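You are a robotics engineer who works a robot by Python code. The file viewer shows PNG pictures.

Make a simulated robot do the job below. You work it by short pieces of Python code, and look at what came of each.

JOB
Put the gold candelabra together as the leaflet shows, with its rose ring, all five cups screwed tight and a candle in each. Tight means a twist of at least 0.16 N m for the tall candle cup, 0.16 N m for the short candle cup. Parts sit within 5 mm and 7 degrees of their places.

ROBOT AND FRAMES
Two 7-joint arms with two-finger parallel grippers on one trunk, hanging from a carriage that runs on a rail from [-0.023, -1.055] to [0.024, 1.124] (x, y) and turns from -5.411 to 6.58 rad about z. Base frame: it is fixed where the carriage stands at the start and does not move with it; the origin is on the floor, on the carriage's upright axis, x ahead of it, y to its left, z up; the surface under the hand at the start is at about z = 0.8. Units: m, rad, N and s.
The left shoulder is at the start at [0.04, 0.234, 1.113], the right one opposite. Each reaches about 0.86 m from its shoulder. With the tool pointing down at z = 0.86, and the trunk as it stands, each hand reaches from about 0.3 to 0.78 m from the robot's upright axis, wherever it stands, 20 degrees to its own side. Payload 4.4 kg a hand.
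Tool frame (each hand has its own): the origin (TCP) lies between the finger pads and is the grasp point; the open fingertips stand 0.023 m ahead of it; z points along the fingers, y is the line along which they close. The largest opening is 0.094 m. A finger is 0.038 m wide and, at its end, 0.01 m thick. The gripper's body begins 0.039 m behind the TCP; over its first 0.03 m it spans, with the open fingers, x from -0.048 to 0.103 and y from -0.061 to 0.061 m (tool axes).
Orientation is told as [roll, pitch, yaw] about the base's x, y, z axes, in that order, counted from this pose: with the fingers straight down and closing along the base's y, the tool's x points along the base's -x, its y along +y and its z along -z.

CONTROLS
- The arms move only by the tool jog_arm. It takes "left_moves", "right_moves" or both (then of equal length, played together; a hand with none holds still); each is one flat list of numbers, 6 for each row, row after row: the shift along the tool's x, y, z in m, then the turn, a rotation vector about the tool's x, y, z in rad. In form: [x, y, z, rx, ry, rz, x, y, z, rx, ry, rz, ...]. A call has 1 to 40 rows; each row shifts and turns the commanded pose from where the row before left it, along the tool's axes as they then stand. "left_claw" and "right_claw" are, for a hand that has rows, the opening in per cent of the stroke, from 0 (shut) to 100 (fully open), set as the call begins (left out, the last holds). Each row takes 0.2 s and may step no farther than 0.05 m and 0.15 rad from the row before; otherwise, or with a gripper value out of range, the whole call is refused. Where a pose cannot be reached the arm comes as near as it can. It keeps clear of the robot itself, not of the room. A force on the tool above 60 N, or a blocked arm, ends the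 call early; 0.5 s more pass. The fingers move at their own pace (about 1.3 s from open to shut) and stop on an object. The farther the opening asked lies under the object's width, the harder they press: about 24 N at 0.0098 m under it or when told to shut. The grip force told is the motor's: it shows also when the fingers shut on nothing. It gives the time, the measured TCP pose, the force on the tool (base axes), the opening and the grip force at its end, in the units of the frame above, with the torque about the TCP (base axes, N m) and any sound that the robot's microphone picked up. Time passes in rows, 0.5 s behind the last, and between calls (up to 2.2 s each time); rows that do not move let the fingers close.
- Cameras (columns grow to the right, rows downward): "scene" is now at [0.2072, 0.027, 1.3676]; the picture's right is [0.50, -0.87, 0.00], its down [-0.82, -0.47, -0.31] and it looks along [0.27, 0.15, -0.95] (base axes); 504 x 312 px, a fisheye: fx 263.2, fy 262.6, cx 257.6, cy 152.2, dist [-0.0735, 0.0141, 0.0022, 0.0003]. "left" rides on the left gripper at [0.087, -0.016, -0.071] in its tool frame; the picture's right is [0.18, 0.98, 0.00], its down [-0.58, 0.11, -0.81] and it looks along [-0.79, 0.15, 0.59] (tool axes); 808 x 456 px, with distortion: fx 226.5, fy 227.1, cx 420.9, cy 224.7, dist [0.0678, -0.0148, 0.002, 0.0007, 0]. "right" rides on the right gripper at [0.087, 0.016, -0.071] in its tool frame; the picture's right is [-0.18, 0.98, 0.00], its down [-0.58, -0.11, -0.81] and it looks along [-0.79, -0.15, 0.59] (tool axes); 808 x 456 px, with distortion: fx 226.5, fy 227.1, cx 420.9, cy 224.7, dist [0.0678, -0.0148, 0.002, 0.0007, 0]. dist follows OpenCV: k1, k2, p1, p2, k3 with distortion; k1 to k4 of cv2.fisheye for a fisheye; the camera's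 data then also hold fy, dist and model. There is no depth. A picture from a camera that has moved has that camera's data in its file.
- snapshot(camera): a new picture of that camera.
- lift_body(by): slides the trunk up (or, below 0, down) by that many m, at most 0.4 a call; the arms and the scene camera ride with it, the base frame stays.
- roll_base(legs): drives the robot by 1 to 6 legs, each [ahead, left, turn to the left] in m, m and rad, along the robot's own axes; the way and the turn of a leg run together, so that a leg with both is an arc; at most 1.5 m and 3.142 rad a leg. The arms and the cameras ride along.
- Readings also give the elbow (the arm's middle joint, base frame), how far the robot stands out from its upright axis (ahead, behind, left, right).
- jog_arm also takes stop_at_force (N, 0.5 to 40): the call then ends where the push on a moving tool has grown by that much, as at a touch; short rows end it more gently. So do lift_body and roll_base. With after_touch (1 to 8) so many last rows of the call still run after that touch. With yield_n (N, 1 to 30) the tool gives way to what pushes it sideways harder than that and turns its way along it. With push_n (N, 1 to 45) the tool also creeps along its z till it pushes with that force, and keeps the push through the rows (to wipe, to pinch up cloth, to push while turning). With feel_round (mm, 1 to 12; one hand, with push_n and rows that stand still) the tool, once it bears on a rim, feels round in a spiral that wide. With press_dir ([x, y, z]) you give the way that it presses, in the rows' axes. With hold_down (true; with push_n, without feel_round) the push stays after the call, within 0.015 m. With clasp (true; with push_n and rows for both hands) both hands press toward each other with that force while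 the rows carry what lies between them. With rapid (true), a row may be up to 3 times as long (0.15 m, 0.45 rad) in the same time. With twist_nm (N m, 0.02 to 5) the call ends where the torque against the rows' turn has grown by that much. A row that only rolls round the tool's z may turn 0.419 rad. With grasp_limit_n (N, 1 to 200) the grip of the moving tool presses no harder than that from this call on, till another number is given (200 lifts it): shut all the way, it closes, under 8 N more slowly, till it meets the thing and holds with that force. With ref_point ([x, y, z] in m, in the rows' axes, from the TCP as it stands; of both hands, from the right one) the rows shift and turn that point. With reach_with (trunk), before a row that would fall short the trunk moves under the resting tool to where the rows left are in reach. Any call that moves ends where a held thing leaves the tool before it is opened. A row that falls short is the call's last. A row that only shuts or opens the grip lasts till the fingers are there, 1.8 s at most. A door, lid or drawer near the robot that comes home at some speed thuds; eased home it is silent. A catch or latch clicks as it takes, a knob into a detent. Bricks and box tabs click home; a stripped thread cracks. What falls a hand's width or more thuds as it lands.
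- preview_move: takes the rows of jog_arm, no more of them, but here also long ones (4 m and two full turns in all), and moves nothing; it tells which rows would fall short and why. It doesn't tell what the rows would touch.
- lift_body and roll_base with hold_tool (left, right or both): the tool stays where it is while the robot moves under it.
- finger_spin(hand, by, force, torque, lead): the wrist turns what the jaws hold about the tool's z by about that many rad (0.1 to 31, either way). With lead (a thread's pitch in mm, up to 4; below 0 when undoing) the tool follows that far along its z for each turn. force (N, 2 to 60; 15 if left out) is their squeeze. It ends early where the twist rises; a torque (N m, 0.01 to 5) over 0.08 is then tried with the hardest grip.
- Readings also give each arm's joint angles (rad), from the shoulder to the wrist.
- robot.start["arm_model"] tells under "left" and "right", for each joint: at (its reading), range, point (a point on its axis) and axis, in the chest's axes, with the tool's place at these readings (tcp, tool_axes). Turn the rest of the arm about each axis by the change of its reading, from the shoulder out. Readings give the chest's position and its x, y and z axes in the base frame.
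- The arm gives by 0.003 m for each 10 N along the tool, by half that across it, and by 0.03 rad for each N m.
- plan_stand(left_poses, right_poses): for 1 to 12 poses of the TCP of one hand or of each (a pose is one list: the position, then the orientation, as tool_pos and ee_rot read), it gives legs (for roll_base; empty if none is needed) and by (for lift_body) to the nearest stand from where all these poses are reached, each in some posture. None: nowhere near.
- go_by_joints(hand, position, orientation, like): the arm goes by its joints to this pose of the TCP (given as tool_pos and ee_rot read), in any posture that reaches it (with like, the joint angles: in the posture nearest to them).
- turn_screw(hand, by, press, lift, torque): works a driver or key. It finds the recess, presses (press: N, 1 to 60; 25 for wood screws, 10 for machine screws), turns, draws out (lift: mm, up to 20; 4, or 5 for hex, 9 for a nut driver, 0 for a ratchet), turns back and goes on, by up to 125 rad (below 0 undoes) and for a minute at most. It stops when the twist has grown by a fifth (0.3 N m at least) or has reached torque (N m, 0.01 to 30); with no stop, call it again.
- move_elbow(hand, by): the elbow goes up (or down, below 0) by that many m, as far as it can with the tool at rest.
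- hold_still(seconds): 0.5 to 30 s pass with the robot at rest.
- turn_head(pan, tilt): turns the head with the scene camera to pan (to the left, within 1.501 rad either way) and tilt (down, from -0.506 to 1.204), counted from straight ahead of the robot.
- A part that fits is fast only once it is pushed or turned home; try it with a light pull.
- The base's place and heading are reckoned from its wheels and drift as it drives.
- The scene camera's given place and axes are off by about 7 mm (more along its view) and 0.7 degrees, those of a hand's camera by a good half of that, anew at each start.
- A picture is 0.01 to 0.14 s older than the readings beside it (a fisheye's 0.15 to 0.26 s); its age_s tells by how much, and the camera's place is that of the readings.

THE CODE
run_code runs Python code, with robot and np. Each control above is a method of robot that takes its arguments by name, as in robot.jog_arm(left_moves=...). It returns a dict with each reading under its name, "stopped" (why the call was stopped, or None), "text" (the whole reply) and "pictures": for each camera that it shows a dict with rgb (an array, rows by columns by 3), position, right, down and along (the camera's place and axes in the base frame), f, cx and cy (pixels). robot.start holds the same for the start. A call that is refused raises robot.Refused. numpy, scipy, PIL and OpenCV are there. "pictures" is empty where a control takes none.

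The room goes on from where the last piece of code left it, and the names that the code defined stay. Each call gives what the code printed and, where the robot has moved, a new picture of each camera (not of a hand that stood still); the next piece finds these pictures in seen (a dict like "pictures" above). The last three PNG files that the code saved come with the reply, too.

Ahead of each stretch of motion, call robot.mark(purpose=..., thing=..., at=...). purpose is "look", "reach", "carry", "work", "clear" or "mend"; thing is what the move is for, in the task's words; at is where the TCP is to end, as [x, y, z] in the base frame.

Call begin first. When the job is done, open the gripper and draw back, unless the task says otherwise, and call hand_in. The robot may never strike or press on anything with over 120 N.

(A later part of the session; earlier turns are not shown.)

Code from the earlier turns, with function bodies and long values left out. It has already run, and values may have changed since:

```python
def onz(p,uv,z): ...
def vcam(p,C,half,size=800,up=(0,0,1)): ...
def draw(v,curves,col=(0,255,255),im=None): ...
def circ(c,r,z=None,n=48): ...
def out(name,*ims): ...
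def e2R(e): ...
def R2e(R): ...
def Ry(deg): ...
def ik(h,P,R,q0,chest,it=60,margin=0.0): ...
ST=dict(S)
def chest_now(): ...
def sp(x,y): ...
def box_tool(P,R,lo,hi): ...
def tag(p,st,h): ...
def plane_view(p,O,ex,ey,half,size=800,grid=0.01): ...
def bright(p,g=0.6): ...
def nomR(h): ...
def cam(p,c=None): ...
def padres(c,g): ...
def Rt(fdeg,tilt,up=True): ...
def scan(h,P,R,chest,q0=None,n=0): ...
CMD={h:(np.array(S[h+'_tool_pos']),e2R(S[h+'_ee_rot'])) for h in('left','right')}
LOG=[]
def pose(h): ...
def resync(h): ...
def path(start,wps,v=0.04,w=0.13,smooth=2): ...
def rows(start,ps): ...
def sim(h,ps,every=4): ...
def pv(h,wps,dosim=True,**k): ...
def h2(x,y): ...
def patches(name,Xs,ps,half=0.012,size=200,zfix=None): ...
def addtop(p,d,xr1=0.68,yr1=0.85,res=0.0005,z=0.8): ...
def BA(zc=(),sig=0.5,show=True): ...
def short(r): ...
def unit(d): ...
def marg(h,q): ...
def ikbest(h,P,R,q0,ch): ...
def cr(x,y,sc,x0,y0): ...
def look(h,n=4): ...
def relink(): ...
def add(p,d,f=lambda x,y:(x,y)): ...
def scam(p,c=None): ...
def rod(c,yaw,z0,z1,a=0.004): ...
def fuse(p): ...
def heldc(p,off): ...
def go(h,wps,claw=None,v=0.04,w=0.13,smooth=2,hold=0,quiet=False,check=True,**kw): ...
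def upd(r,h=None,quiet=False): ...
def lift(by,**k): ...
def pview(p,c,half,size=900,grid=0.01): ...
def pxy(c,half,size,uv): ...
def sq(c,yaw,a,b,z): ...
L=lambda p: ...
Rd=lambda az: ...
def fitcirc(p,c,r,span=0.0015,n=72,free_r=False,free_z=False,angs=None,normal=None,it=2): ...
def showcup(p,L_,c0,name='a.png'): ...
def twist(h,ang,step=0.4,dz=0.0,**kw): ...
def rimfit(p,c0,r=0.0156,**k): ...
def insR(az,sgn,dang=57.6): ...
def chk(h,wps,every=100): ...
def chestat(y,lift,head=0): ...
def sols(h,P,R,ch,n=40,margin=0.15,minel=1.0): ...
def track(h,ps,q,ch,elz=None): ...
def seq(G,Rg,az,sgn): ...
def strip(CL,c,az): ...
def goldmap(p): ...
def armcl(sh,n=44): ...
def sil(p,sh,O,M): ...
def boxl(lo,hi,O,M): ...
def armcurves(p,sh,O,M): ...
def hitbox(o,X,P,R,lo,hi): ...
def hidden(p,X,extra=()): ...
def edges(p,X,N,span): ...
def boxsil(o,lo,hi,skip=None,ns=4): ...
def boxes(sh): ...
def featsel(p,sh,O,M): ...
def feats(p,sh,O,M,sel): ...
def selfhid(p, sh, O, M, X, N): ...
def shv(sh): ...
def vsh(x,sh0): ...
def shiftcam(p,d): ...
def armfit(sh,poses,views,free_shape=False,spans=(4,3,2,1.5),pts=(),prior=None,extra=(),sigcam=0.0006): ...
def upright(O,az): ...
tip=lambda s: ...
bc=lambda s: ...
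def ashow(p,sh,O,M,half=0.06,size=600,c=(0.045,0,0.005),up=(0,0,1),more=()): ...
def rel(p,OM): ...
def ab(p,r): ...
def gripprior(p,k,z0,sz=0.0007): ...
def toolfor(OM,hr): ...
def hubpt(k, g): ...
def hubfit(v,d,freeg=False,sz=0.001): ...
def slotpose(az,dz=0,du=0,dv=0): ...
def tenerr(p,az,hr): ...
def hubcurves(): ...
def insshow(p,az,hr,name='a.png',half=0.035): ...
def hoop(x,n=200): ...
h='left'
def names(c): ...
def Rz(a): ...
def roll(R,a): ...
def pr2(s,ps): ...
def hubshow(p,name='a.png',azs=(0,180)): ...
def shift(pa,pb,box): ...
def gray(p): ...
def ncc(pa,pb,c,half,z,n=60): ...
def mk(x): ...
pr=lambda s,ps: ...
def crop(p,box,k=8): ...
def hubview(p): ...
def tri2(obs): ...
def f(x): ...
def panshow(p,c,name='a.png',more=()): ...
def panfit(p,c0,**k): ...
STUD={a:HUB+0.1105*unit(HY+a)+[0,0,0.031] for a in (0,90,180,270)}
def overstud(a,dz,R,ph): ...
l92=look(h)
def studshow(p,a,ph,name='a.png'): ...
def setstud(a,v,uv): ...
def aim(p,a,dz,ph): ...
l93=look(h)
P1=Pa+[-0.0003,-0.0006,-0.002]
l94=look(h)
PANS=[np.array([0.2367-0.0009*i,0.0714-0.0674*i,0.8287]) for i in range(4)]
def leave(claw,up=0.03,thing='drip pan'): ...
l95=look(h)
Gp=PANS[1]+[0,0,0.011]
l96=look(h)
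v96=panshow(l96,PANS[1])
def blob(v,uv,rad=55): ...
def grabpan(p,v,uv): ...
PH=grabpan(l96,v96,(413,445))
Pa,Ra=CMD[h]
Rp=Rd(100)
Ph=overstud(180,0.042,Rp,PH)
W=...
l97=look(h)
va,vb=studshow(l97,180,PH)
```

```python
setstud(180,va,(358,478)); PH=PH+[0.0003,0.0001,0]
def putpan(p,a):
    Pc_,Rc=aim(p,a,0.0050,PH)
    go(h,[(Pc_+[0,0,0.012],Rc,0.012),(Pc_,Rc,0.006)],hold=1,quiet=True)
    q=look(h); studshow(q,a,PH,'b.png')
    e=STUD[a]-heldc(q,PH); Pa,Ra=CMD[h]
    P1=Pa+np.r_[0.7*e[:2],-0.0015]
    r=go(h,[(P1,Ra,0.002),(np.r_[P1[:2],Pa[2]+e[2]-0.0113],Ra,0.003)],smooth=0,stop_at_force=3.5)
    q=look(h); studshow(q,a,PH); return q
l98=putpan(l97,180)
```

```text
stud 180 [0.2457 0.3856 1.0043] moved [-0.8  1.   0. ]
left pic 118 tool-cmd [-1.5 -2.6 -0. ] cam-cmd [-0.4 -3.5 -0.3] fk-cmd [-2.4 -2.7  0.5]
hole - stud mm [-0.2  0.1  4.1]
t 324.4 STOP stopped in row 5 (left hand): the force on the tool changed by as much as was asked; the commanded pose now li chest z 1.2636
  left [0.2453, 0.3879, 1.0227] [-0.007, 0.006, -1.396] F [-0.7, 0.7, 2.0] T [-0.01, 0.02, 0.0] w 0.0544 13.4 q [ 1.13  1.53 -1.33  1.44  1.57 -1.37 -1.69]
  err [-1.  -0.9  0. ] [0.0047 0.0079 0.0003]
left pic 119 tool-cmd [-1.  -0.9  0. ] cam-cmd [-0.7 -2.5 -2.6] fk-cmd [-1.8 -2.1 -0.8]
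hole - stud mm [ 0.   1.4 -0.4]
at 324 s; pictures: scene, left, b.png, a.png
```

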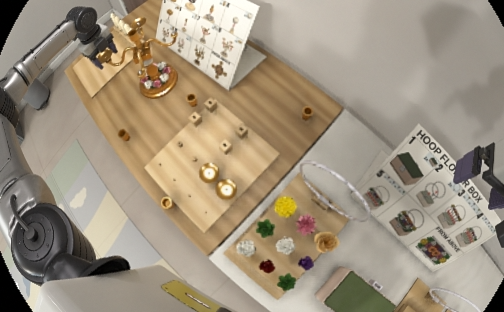

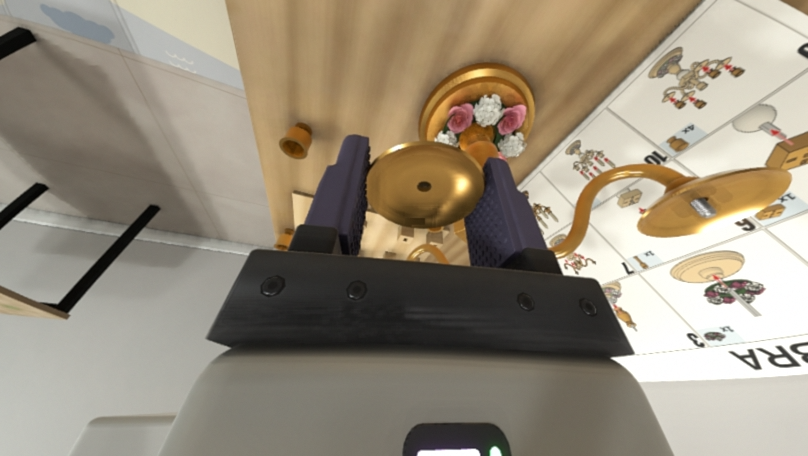

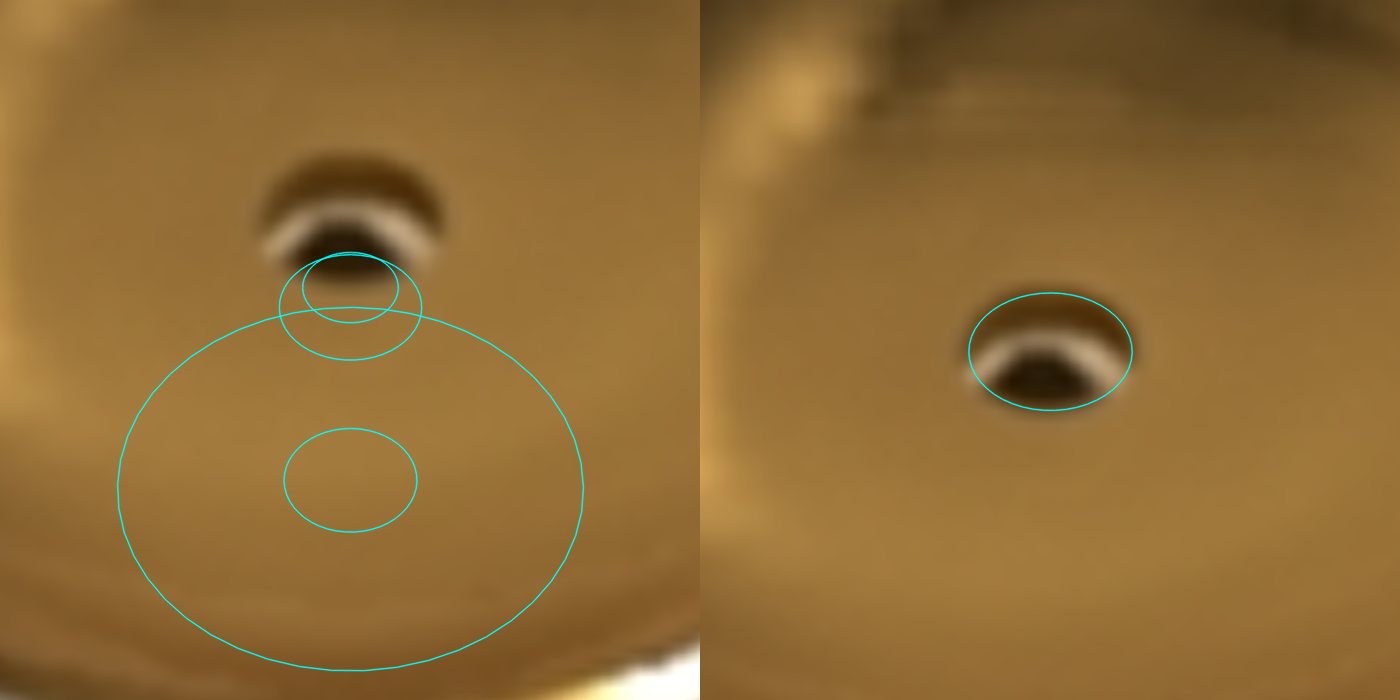

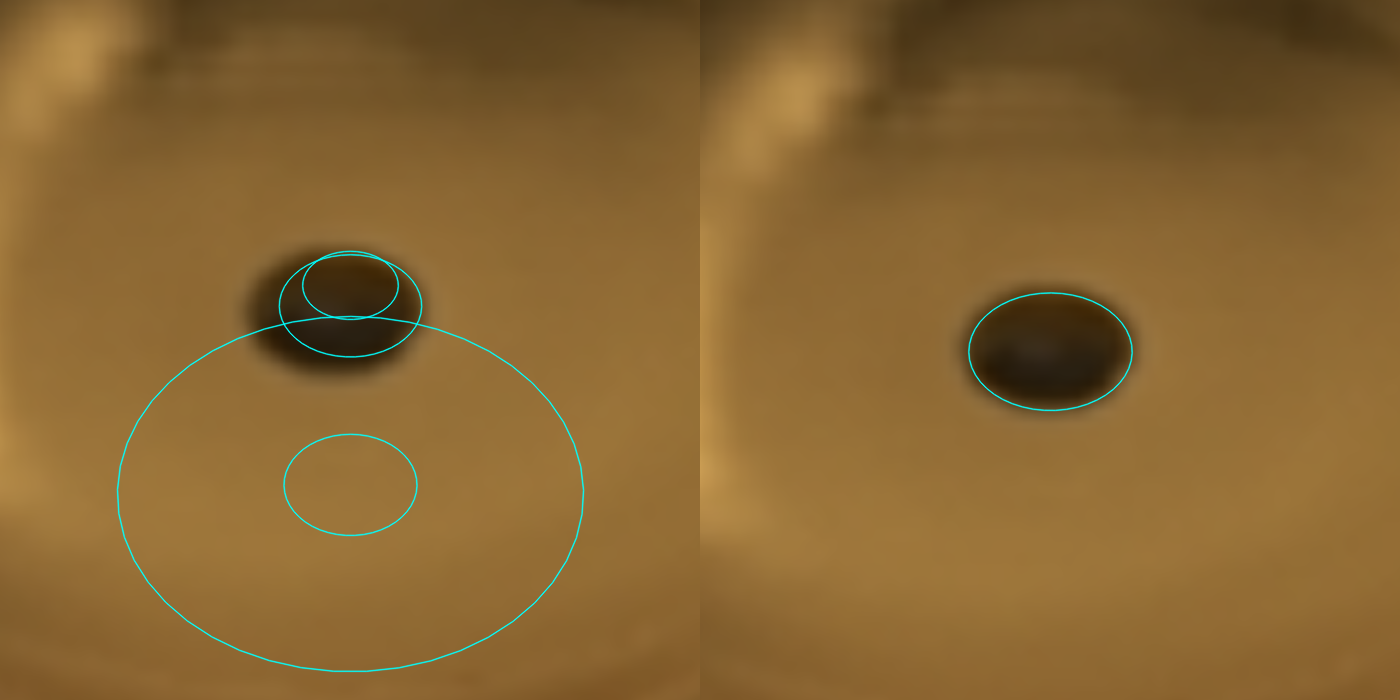

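```python
Pa,Ra=CMD[h]
P1=Pa-0.002*Ra[:,0]+0.0005*Ra[:,1]+[0,0,0.001]
r=go(h,[(Pa-0.0008*Ra[:,0]+[0,0,0.0013],Ra,0.0015),(P1,Ra,0.0012)],smooth=0,quiet=True)
r=go(h,[(P1+[0,0,-0.0125],Ra,0.0025)],smooth=0,stop_at_force=3.5)
l99=look(h); studshow(l99,180,PH)
```

```text
t 326.4 STOP stopped in row 3 (left hand): the force on the tool changed by as much as was asked; the commanded pose now li chest z 1.2636
  left [0.2462, 0.3843, 1.0226] [-0.007, 0.006, -1.396] F [-0.1, -0.3, 1.7] T [0.01, 0.0, 0.01] w 0.0544 13.3 q [ 1.12  1.53 -1.33  1.45  1.57 -1.37 -1.68]
  err [-0.9 -2.6  0. ] [0.0047 0.0079 0.0003]
left pic 120 tool-cmd [-0.9 -2.6  0. ] cam-cmd [-1.  -3.5 -1.2] fk-cmd [-2.4 -3.1 -1.5]
hole - stud mm [ 0.8 -1.9  0.2]
at 326 s; pictures: scene, left, a.png
```

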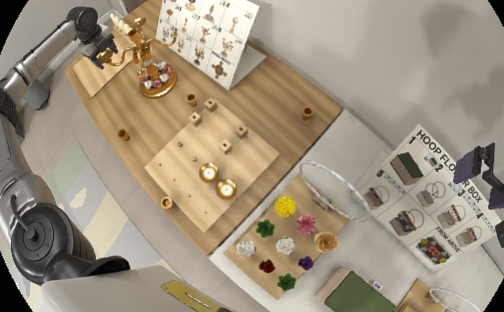

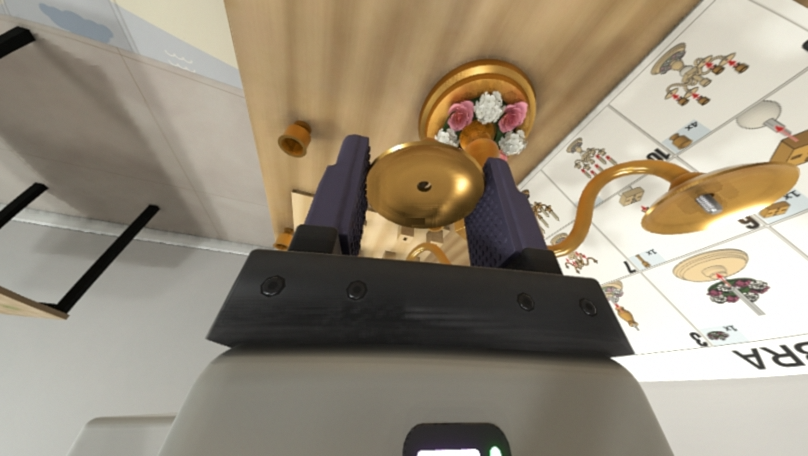

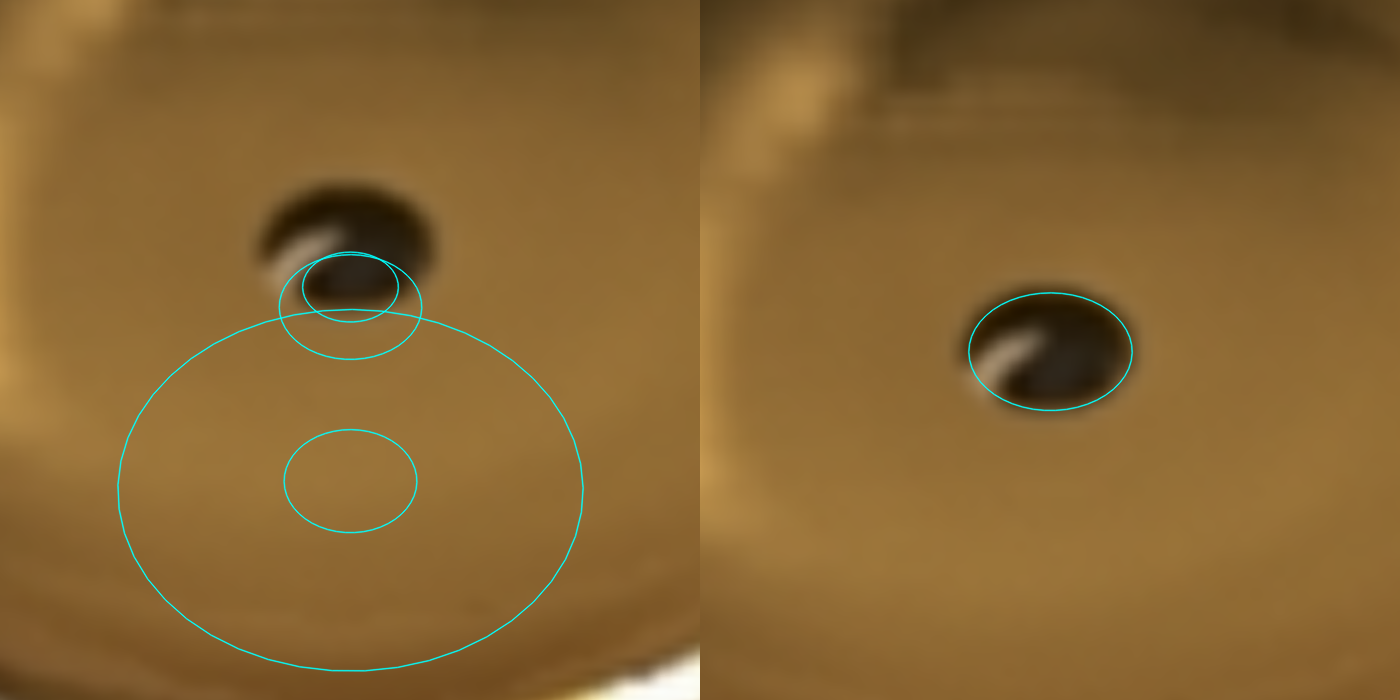

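```python
def holeview(p,half=0.006,gain=4):
    hc=heldc(p,PH); v=vcam(p,hc,half,600); v['rgb']=np.clip(255*(v['rgb'].astype(float)*gain/255)**0.8,0,255).astype(np.uint8)
    return draw(v,[circ(hc,0.0035,hc[2]),circ(hc,0.0035,hc[2]-0.0027),circ(hc,0.002,hc[2]-0.0022)])
l99b=look(h,10)
out('a.png',holeview(LOG[118]),holeview(l98),holeview(l99b))
print(LOG[118]['P'],l98['P'],l99['P'])
for p in (LOG[118],l98,l99b):
    vv_=vcam(p,STUD[90],0.02,400); 
out('b.png',*[vcam(p,STUD[90],0.02,500) for p in (l97,LOG[118],l98,l99b)])
out('c.png',*[vcam(p,[0.342,0.328,0.83],0.1,500) for p in (l97,LOG[118],l98,l99b)])
```

```text
left pic 121 tool-cmd [-0.9 -2.6  0. ] cam-cmd [-1.  -3.5 -1.2] fk-cmd [-2.4 -3.1 -1.5]
[0.2453 0.3858 1.0259] [0.2455 0.3871 1.0214] [0.2462 0.3838 1.022 ]
at 326 s; pictures: a.png, b.png, c.png
```

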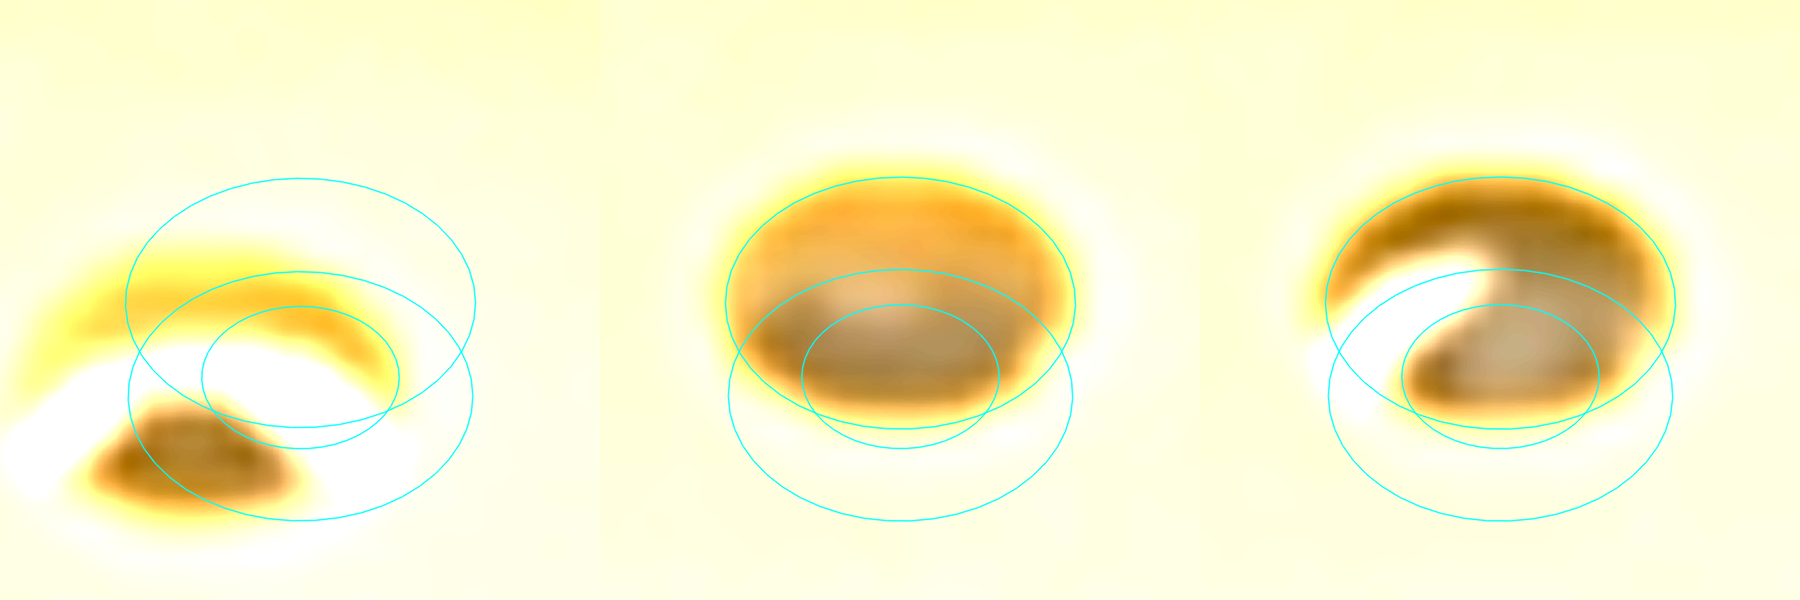

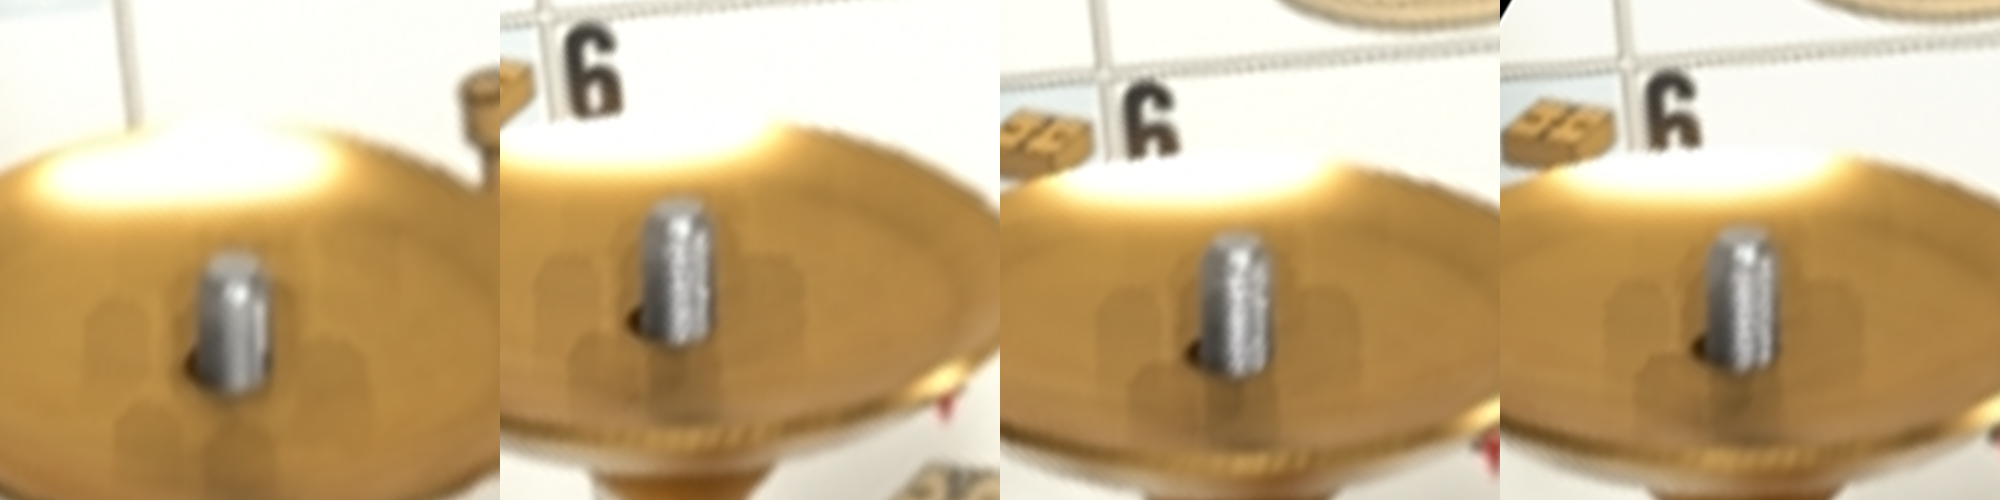

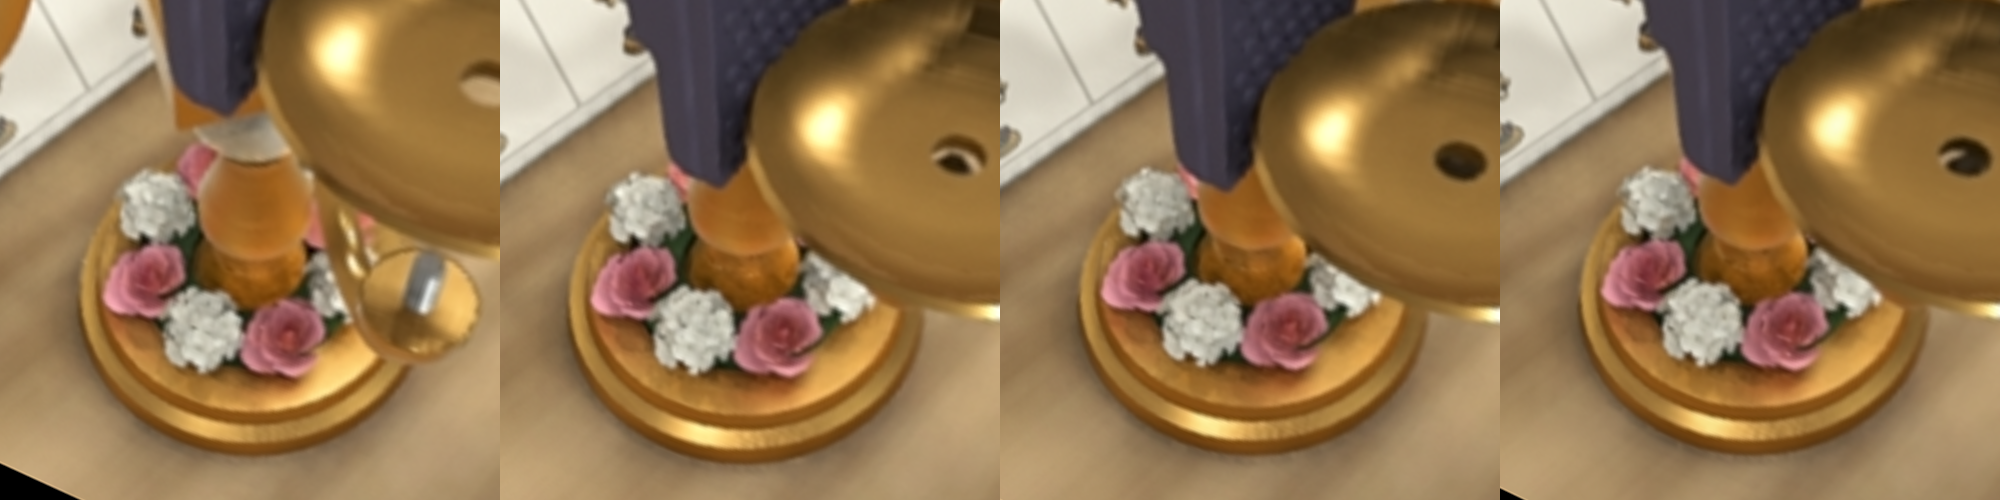

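```python
Pa,Ra=CMD[h]
P1=Pa-0.0012*Ra[:,1]+0.0003*Ra[:,0]+[0,0,-0.0003]
r=go(h,[(P1,Ra,0.0006),(P1+[0,0,-0.0115],Ra,0.002)],smooth=0,stop_at_force=4)
l100=look(h); studshow(l100,180,PH); out('b.png',holeview(l100))
```

```text
t 328.0 STOP stopped in row 6 (left hand): the force on the tool changed by as much as was asked; the commanded pose now li chest z 1.2636
  left [0.2443, 0.3843, 1.0203] [-0.007, 0.006, -1.396] F [0.2, -0.3, 3.1] T [-0.01, 0.01, 0.02] w 0.0544 12.9 q [ 1.12  1.53 -1.33  1.45  1.57 -1.37 -1.68]
  err [-1.6 -2.7  0. ] [0.0047 0.0079 0.0003]
left pic 122 tool-cmd [-1.6 -2.7  0. ] cam-cmd [-0.2 -2.3 -0.1] fk-cmd [-2.  -2.3  0.6]
hole - stud mm [-0.4 -1.2 -1.5]
at 328 s; pictures: scene, a.png, b.png
```

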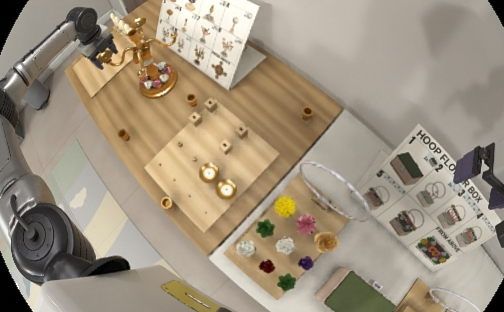

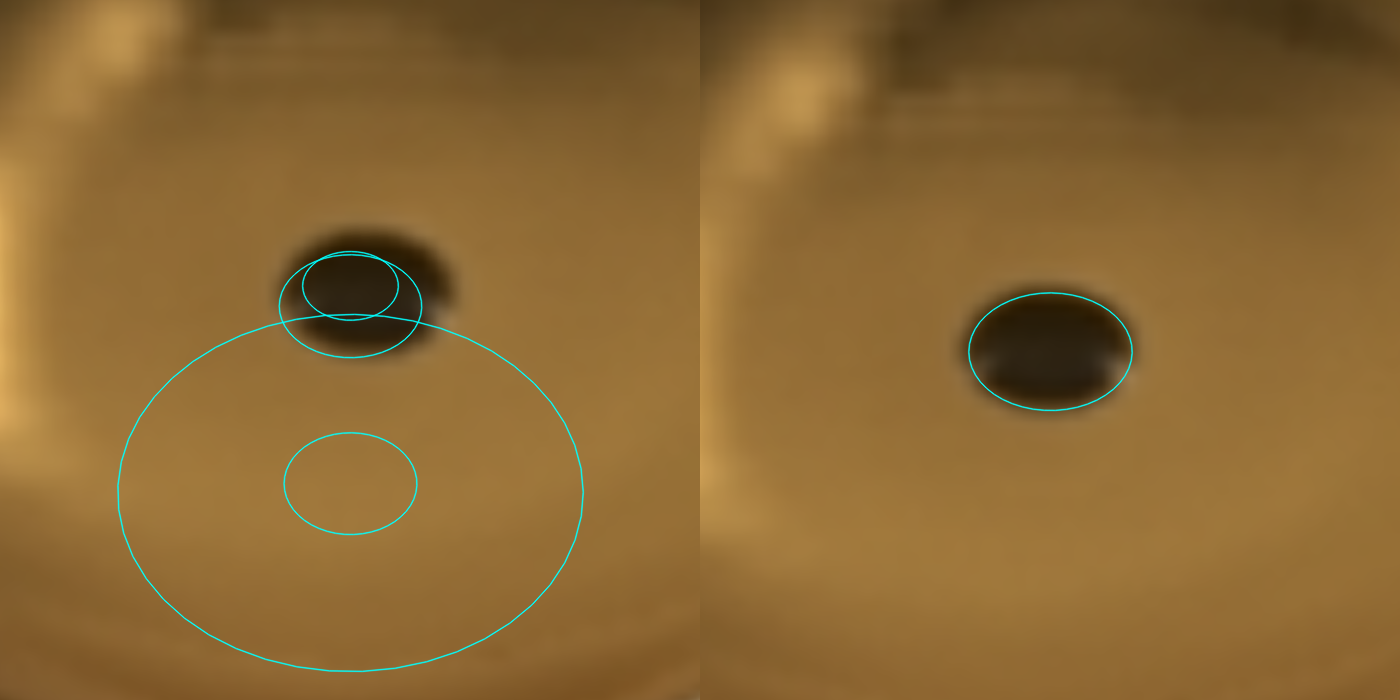

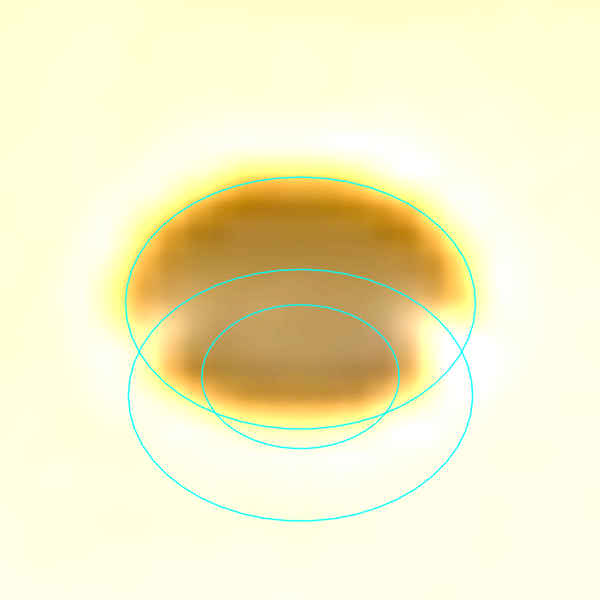

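```python
Pa,Ra=CMD[h]
P1=Pa+[0,0,0.0016]-0.0004*Ra[:,0]
r=go(h,[(P1,Ra,0.0016),(P1-0.0014*Ra[:,0],Ra,0.0005)],smooth=0,hold=2)
l101=look(h,8); studshow(l101,180,PH); out('b.png',holeview(l101))
```

```text
t 329.2  chest z 1.2636
  left [0.2453, 0.3839, 1.022] [-0.007, 0.006, -1.396] F [0.9, 0.2, -0.6] T [0.0, 0.02, 0.02] w 0.0544 13.0 q [ 1.12  1.53 -1.33  1.46  1.57 -1.37 -1.68]
  err [-0.9 -1.3  0.1] [0.0047 0.0079 0.0003]
left pic 123 tool-cmd [-0.9 -1.3  0.1] cam-cmd [-0.5 -2.5 -0.9] fk-cmd [-1.7 -2.1  0.6]
hole - stud mm [ 0.1 -2.4 -0.3]
at 329 s; pictures: scene, a.png, b.png
```

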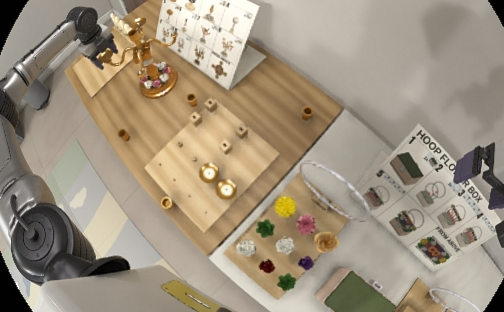

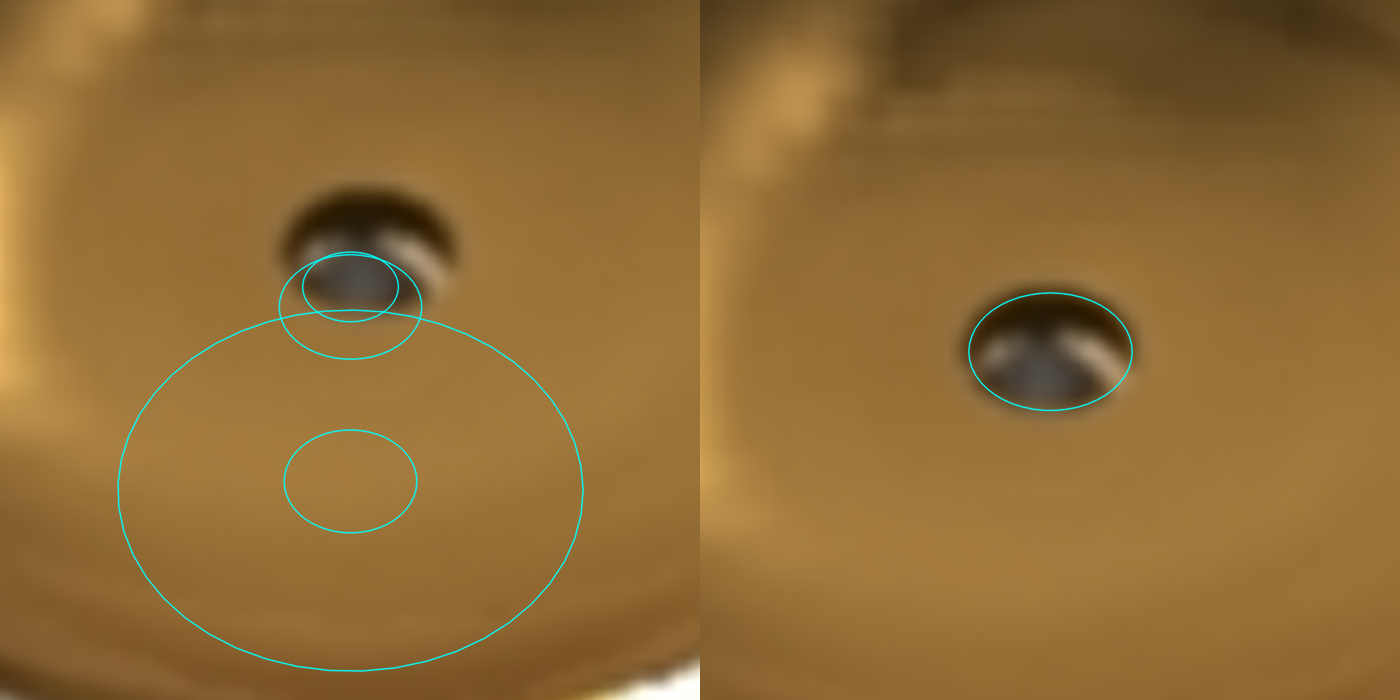

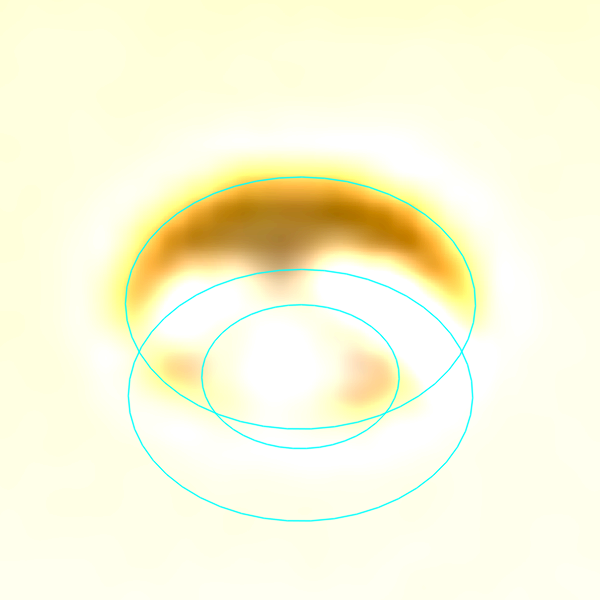

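```python
Pa,Ra=CMD[h]
P1=Pa-0.0003*Ra[:,0]+0.0002*Ra[:,1]+[0,0,-0.0005]
r=go(h,[(P1,Ra,0.001),(P1+[0,0,-0.013],Ra,0.002)],smooth=0,stop_at_force=3.5)
l102=look(h); studshow(l102,180,PH); out('b.png',holeview(l102,gain=2.5))
```

```text
t 331.2  chest z 1.2636
  left [0.2468, 0.3823, 1.0082] [-0.007, 0.006, -1.396] F [0.9, 0.6, 0.3] T [0.02, -0.01, 0.01] w 0.0544 13.1 q [ 1.1   1.52 -1.34  1.45  1.57 -1.34 -1.68]
  err [ 0.3 -2.6 -0.2] [0.0047 0.0079 0.0003]
left pic 124 tool-cmd [ 0.3 -2.6 -0.2] cam-cmd [ 0.7 -3.9 -0.8] fk-cmd [-1.7 -2.6  0.5]
hole - stud mm [  1.6  -4.1 -13.9]
at 331 s; pictures: scene, left, a.png, b.png
```

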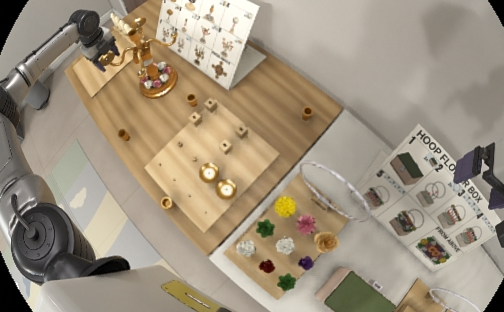

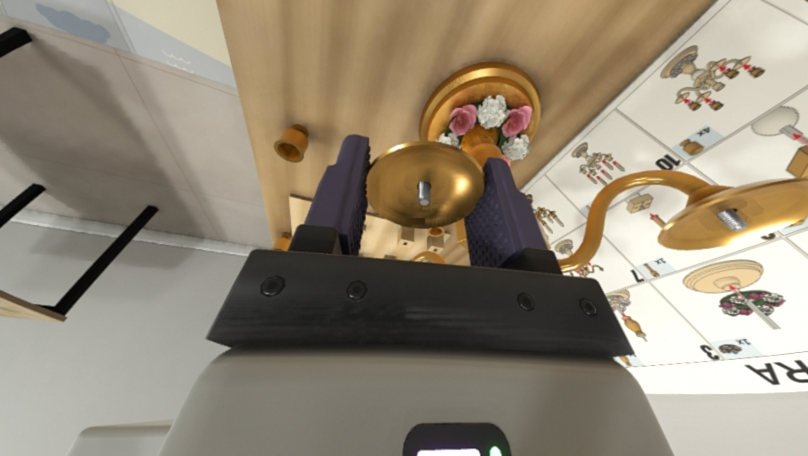

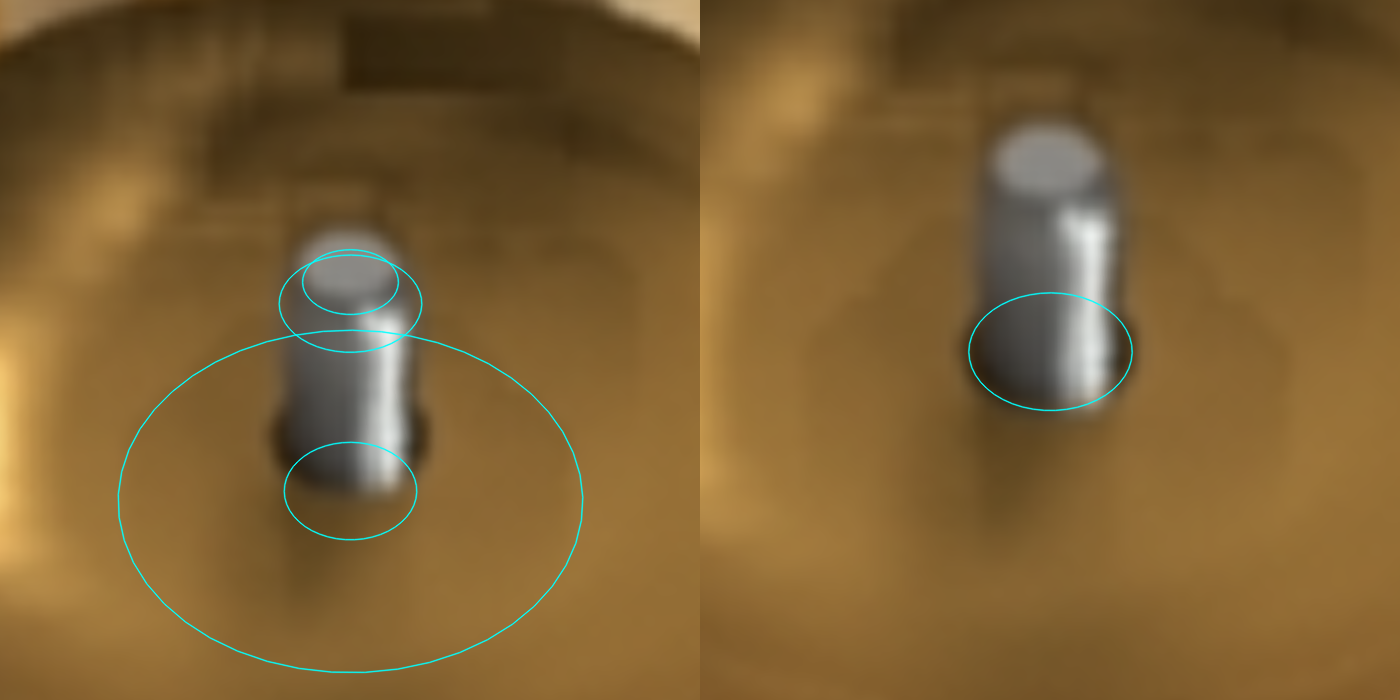

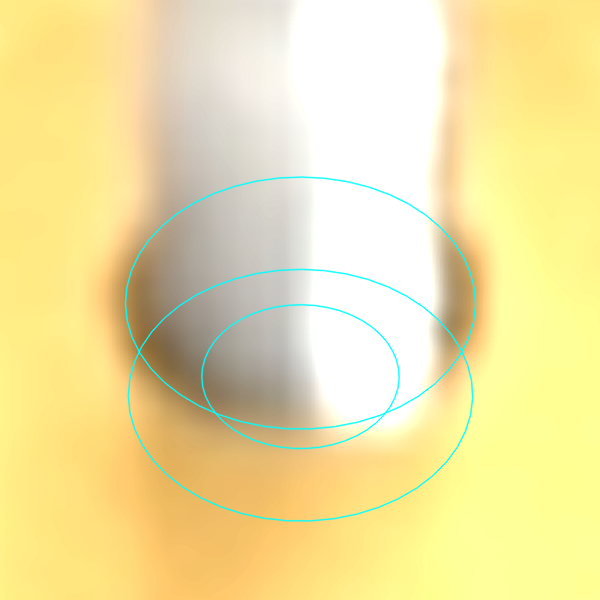

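```python
leave(74)
l103=look(h)
def sv(p,a,half=0.02,size=400):
    S=STUD[a]; v=vcam(p,S,half,size); return draw(v,[circ(S,0.002,S[2]),circ(S,0.0105,S[2]-0.0128)])
out('a.png',*[sv(p,180) for p in (l92,l93,l94,l95,l103)])
out('b.png',*[sv(p,90) for p in (l95,l97,l98,l102,l103)])
out('c.png',sv(l92,0),sv(l95,0),sv(l97,270),sv(l103,270),sv(l103,0))
print(STUD)
```

```text
t 333.0  chest z 1.2636
  left [0.246, 0.3815, 1.0391] [-0.004, 0.007, -1.395] F [-0.2, 0.5, 0.1] T [-0.03, 0.0, -0.02] w 0.0695 0.1 q [ 1.13  1.54 -1.29  1.48  1.57 -1.42 -1.67]
  err [-0.5 -3.4  0.7] [0.0062 0.0052 0.0013]
left pic 125 tool-cmd [-0.5 -3.4  0.7] cam-cmd [-0.6 -3.7  1. ] fk-cmd [-1.6 -3.5  1.4]
{0: array([0.436 , 0.2709, 1.0048]), 90: array([0.3998, 0.4216, 1.0045]), 180: array([0.2457, 0.3856, 1.0043]), 270: array([0.2853, 0.2324, 1.0045])}
at 333 s; pictures: scene, left, a.png, b.png, c.png
```

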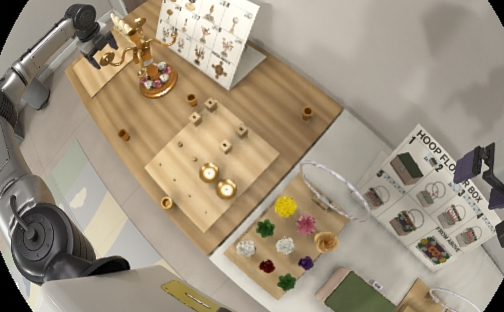

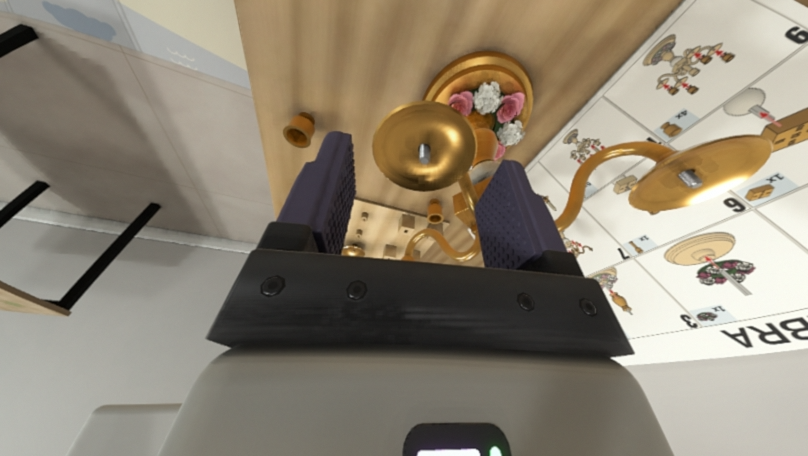

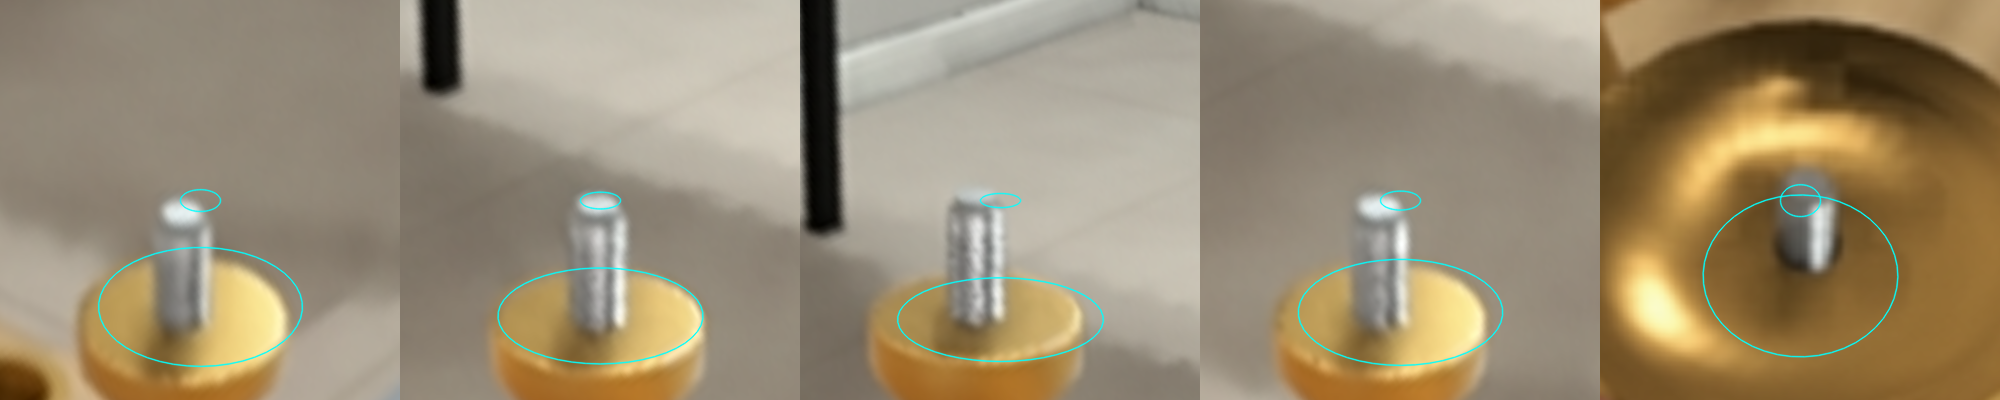

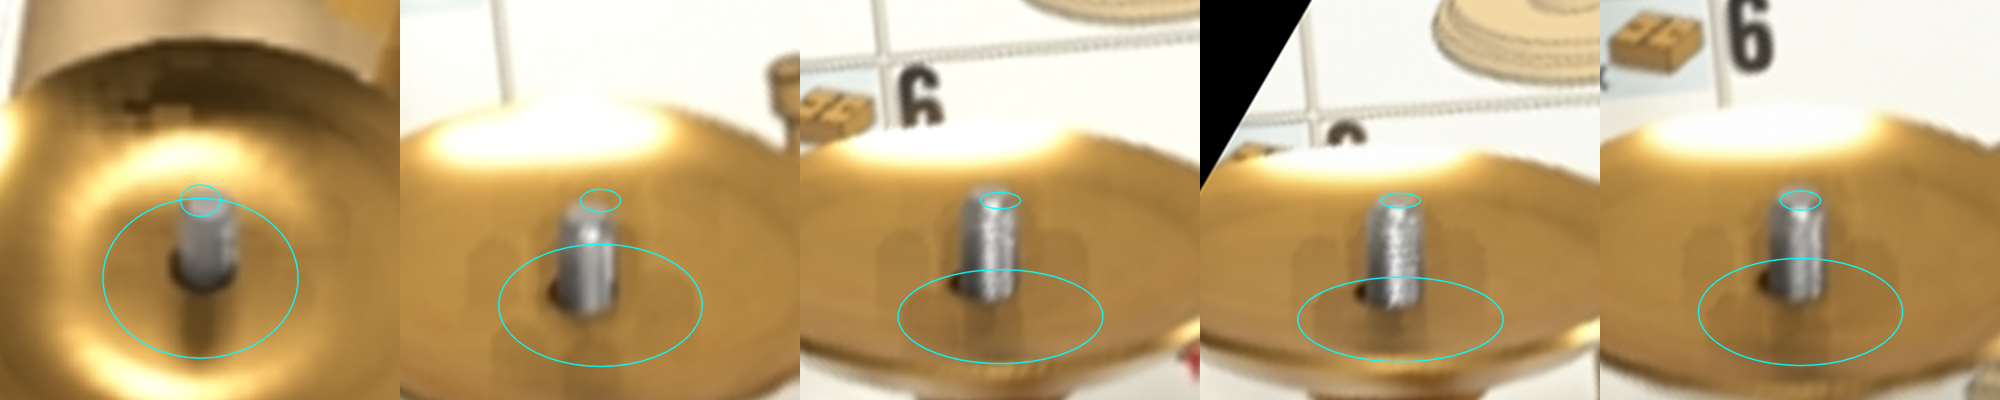

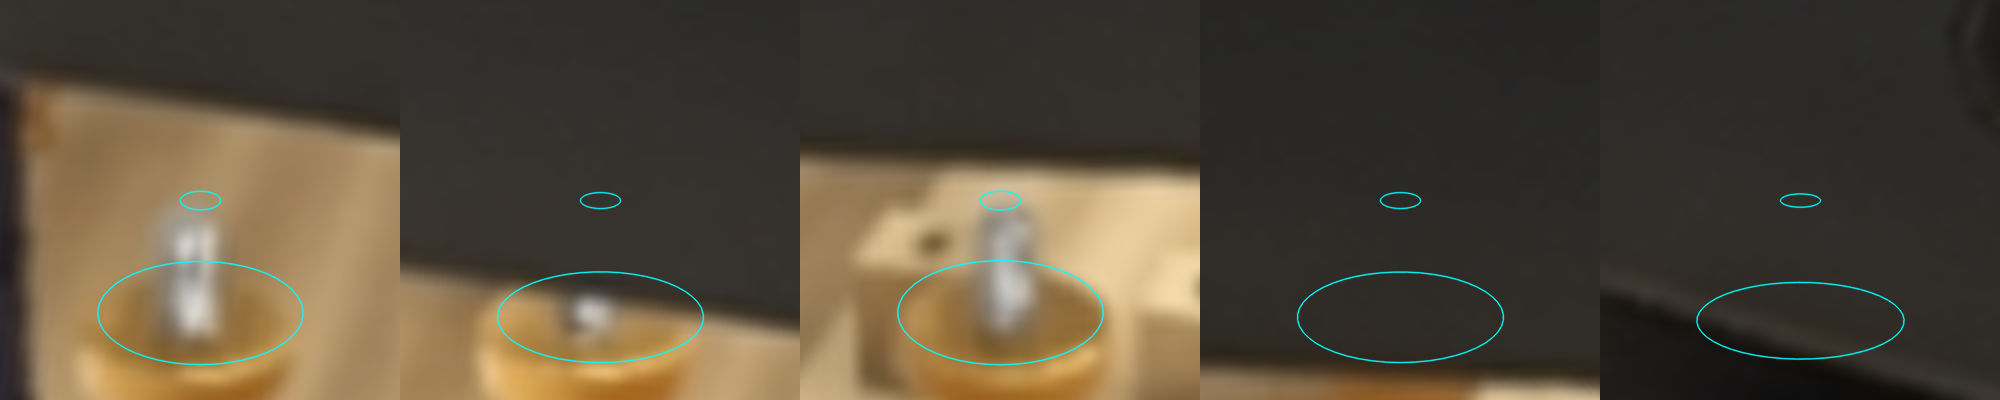

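```python
STUD[180]=np.array([0.2465,0.3825,1.0025])
Gp=PANS[2]+[-0.001,0.0005,0.011]
W=[(np.array([0.235,0.34,1.06]),Rd(98),0.03),(np.array([0.22,0.18,1.04]),Rd(94),0.04),(np.array([0.23,0.0,0.97]),Rd(90),0.04),(Gp+[0.003,0.002,0.035],Rd(89.2),0.03)]
robot.mark(purpose='reach',thing='drip pan',at=list(map(float,Gp)))
go(h,W,claw=76,hold=1)
l104=look(h); v104=panshow(l104,PANS[2])
```

```text
t 336.9  chest z 1.2625
  left [0.2335, -0.0632, 0.8736] [-0.007, 0.003, -1.588] F [1.0, -0.5, 0.5] T [0.0, 0.01, 0.02] w 0.0713 0.1 q [ 0.84  1.01 -1.57  2.32  0.86 -1.4  -0.43]
  err [-3.4 -2.3 -1.1] [ 0.0031  0.007  -0.0032]
left pic 126 tool-cmd [-3.4 -2.3 -1.1] cam-cmd [-3.7 -2.3 -1.3] fk-cmd [-3.9 -2.2 -1. ]
at 337 s; pictures: scene, left, a.png
```

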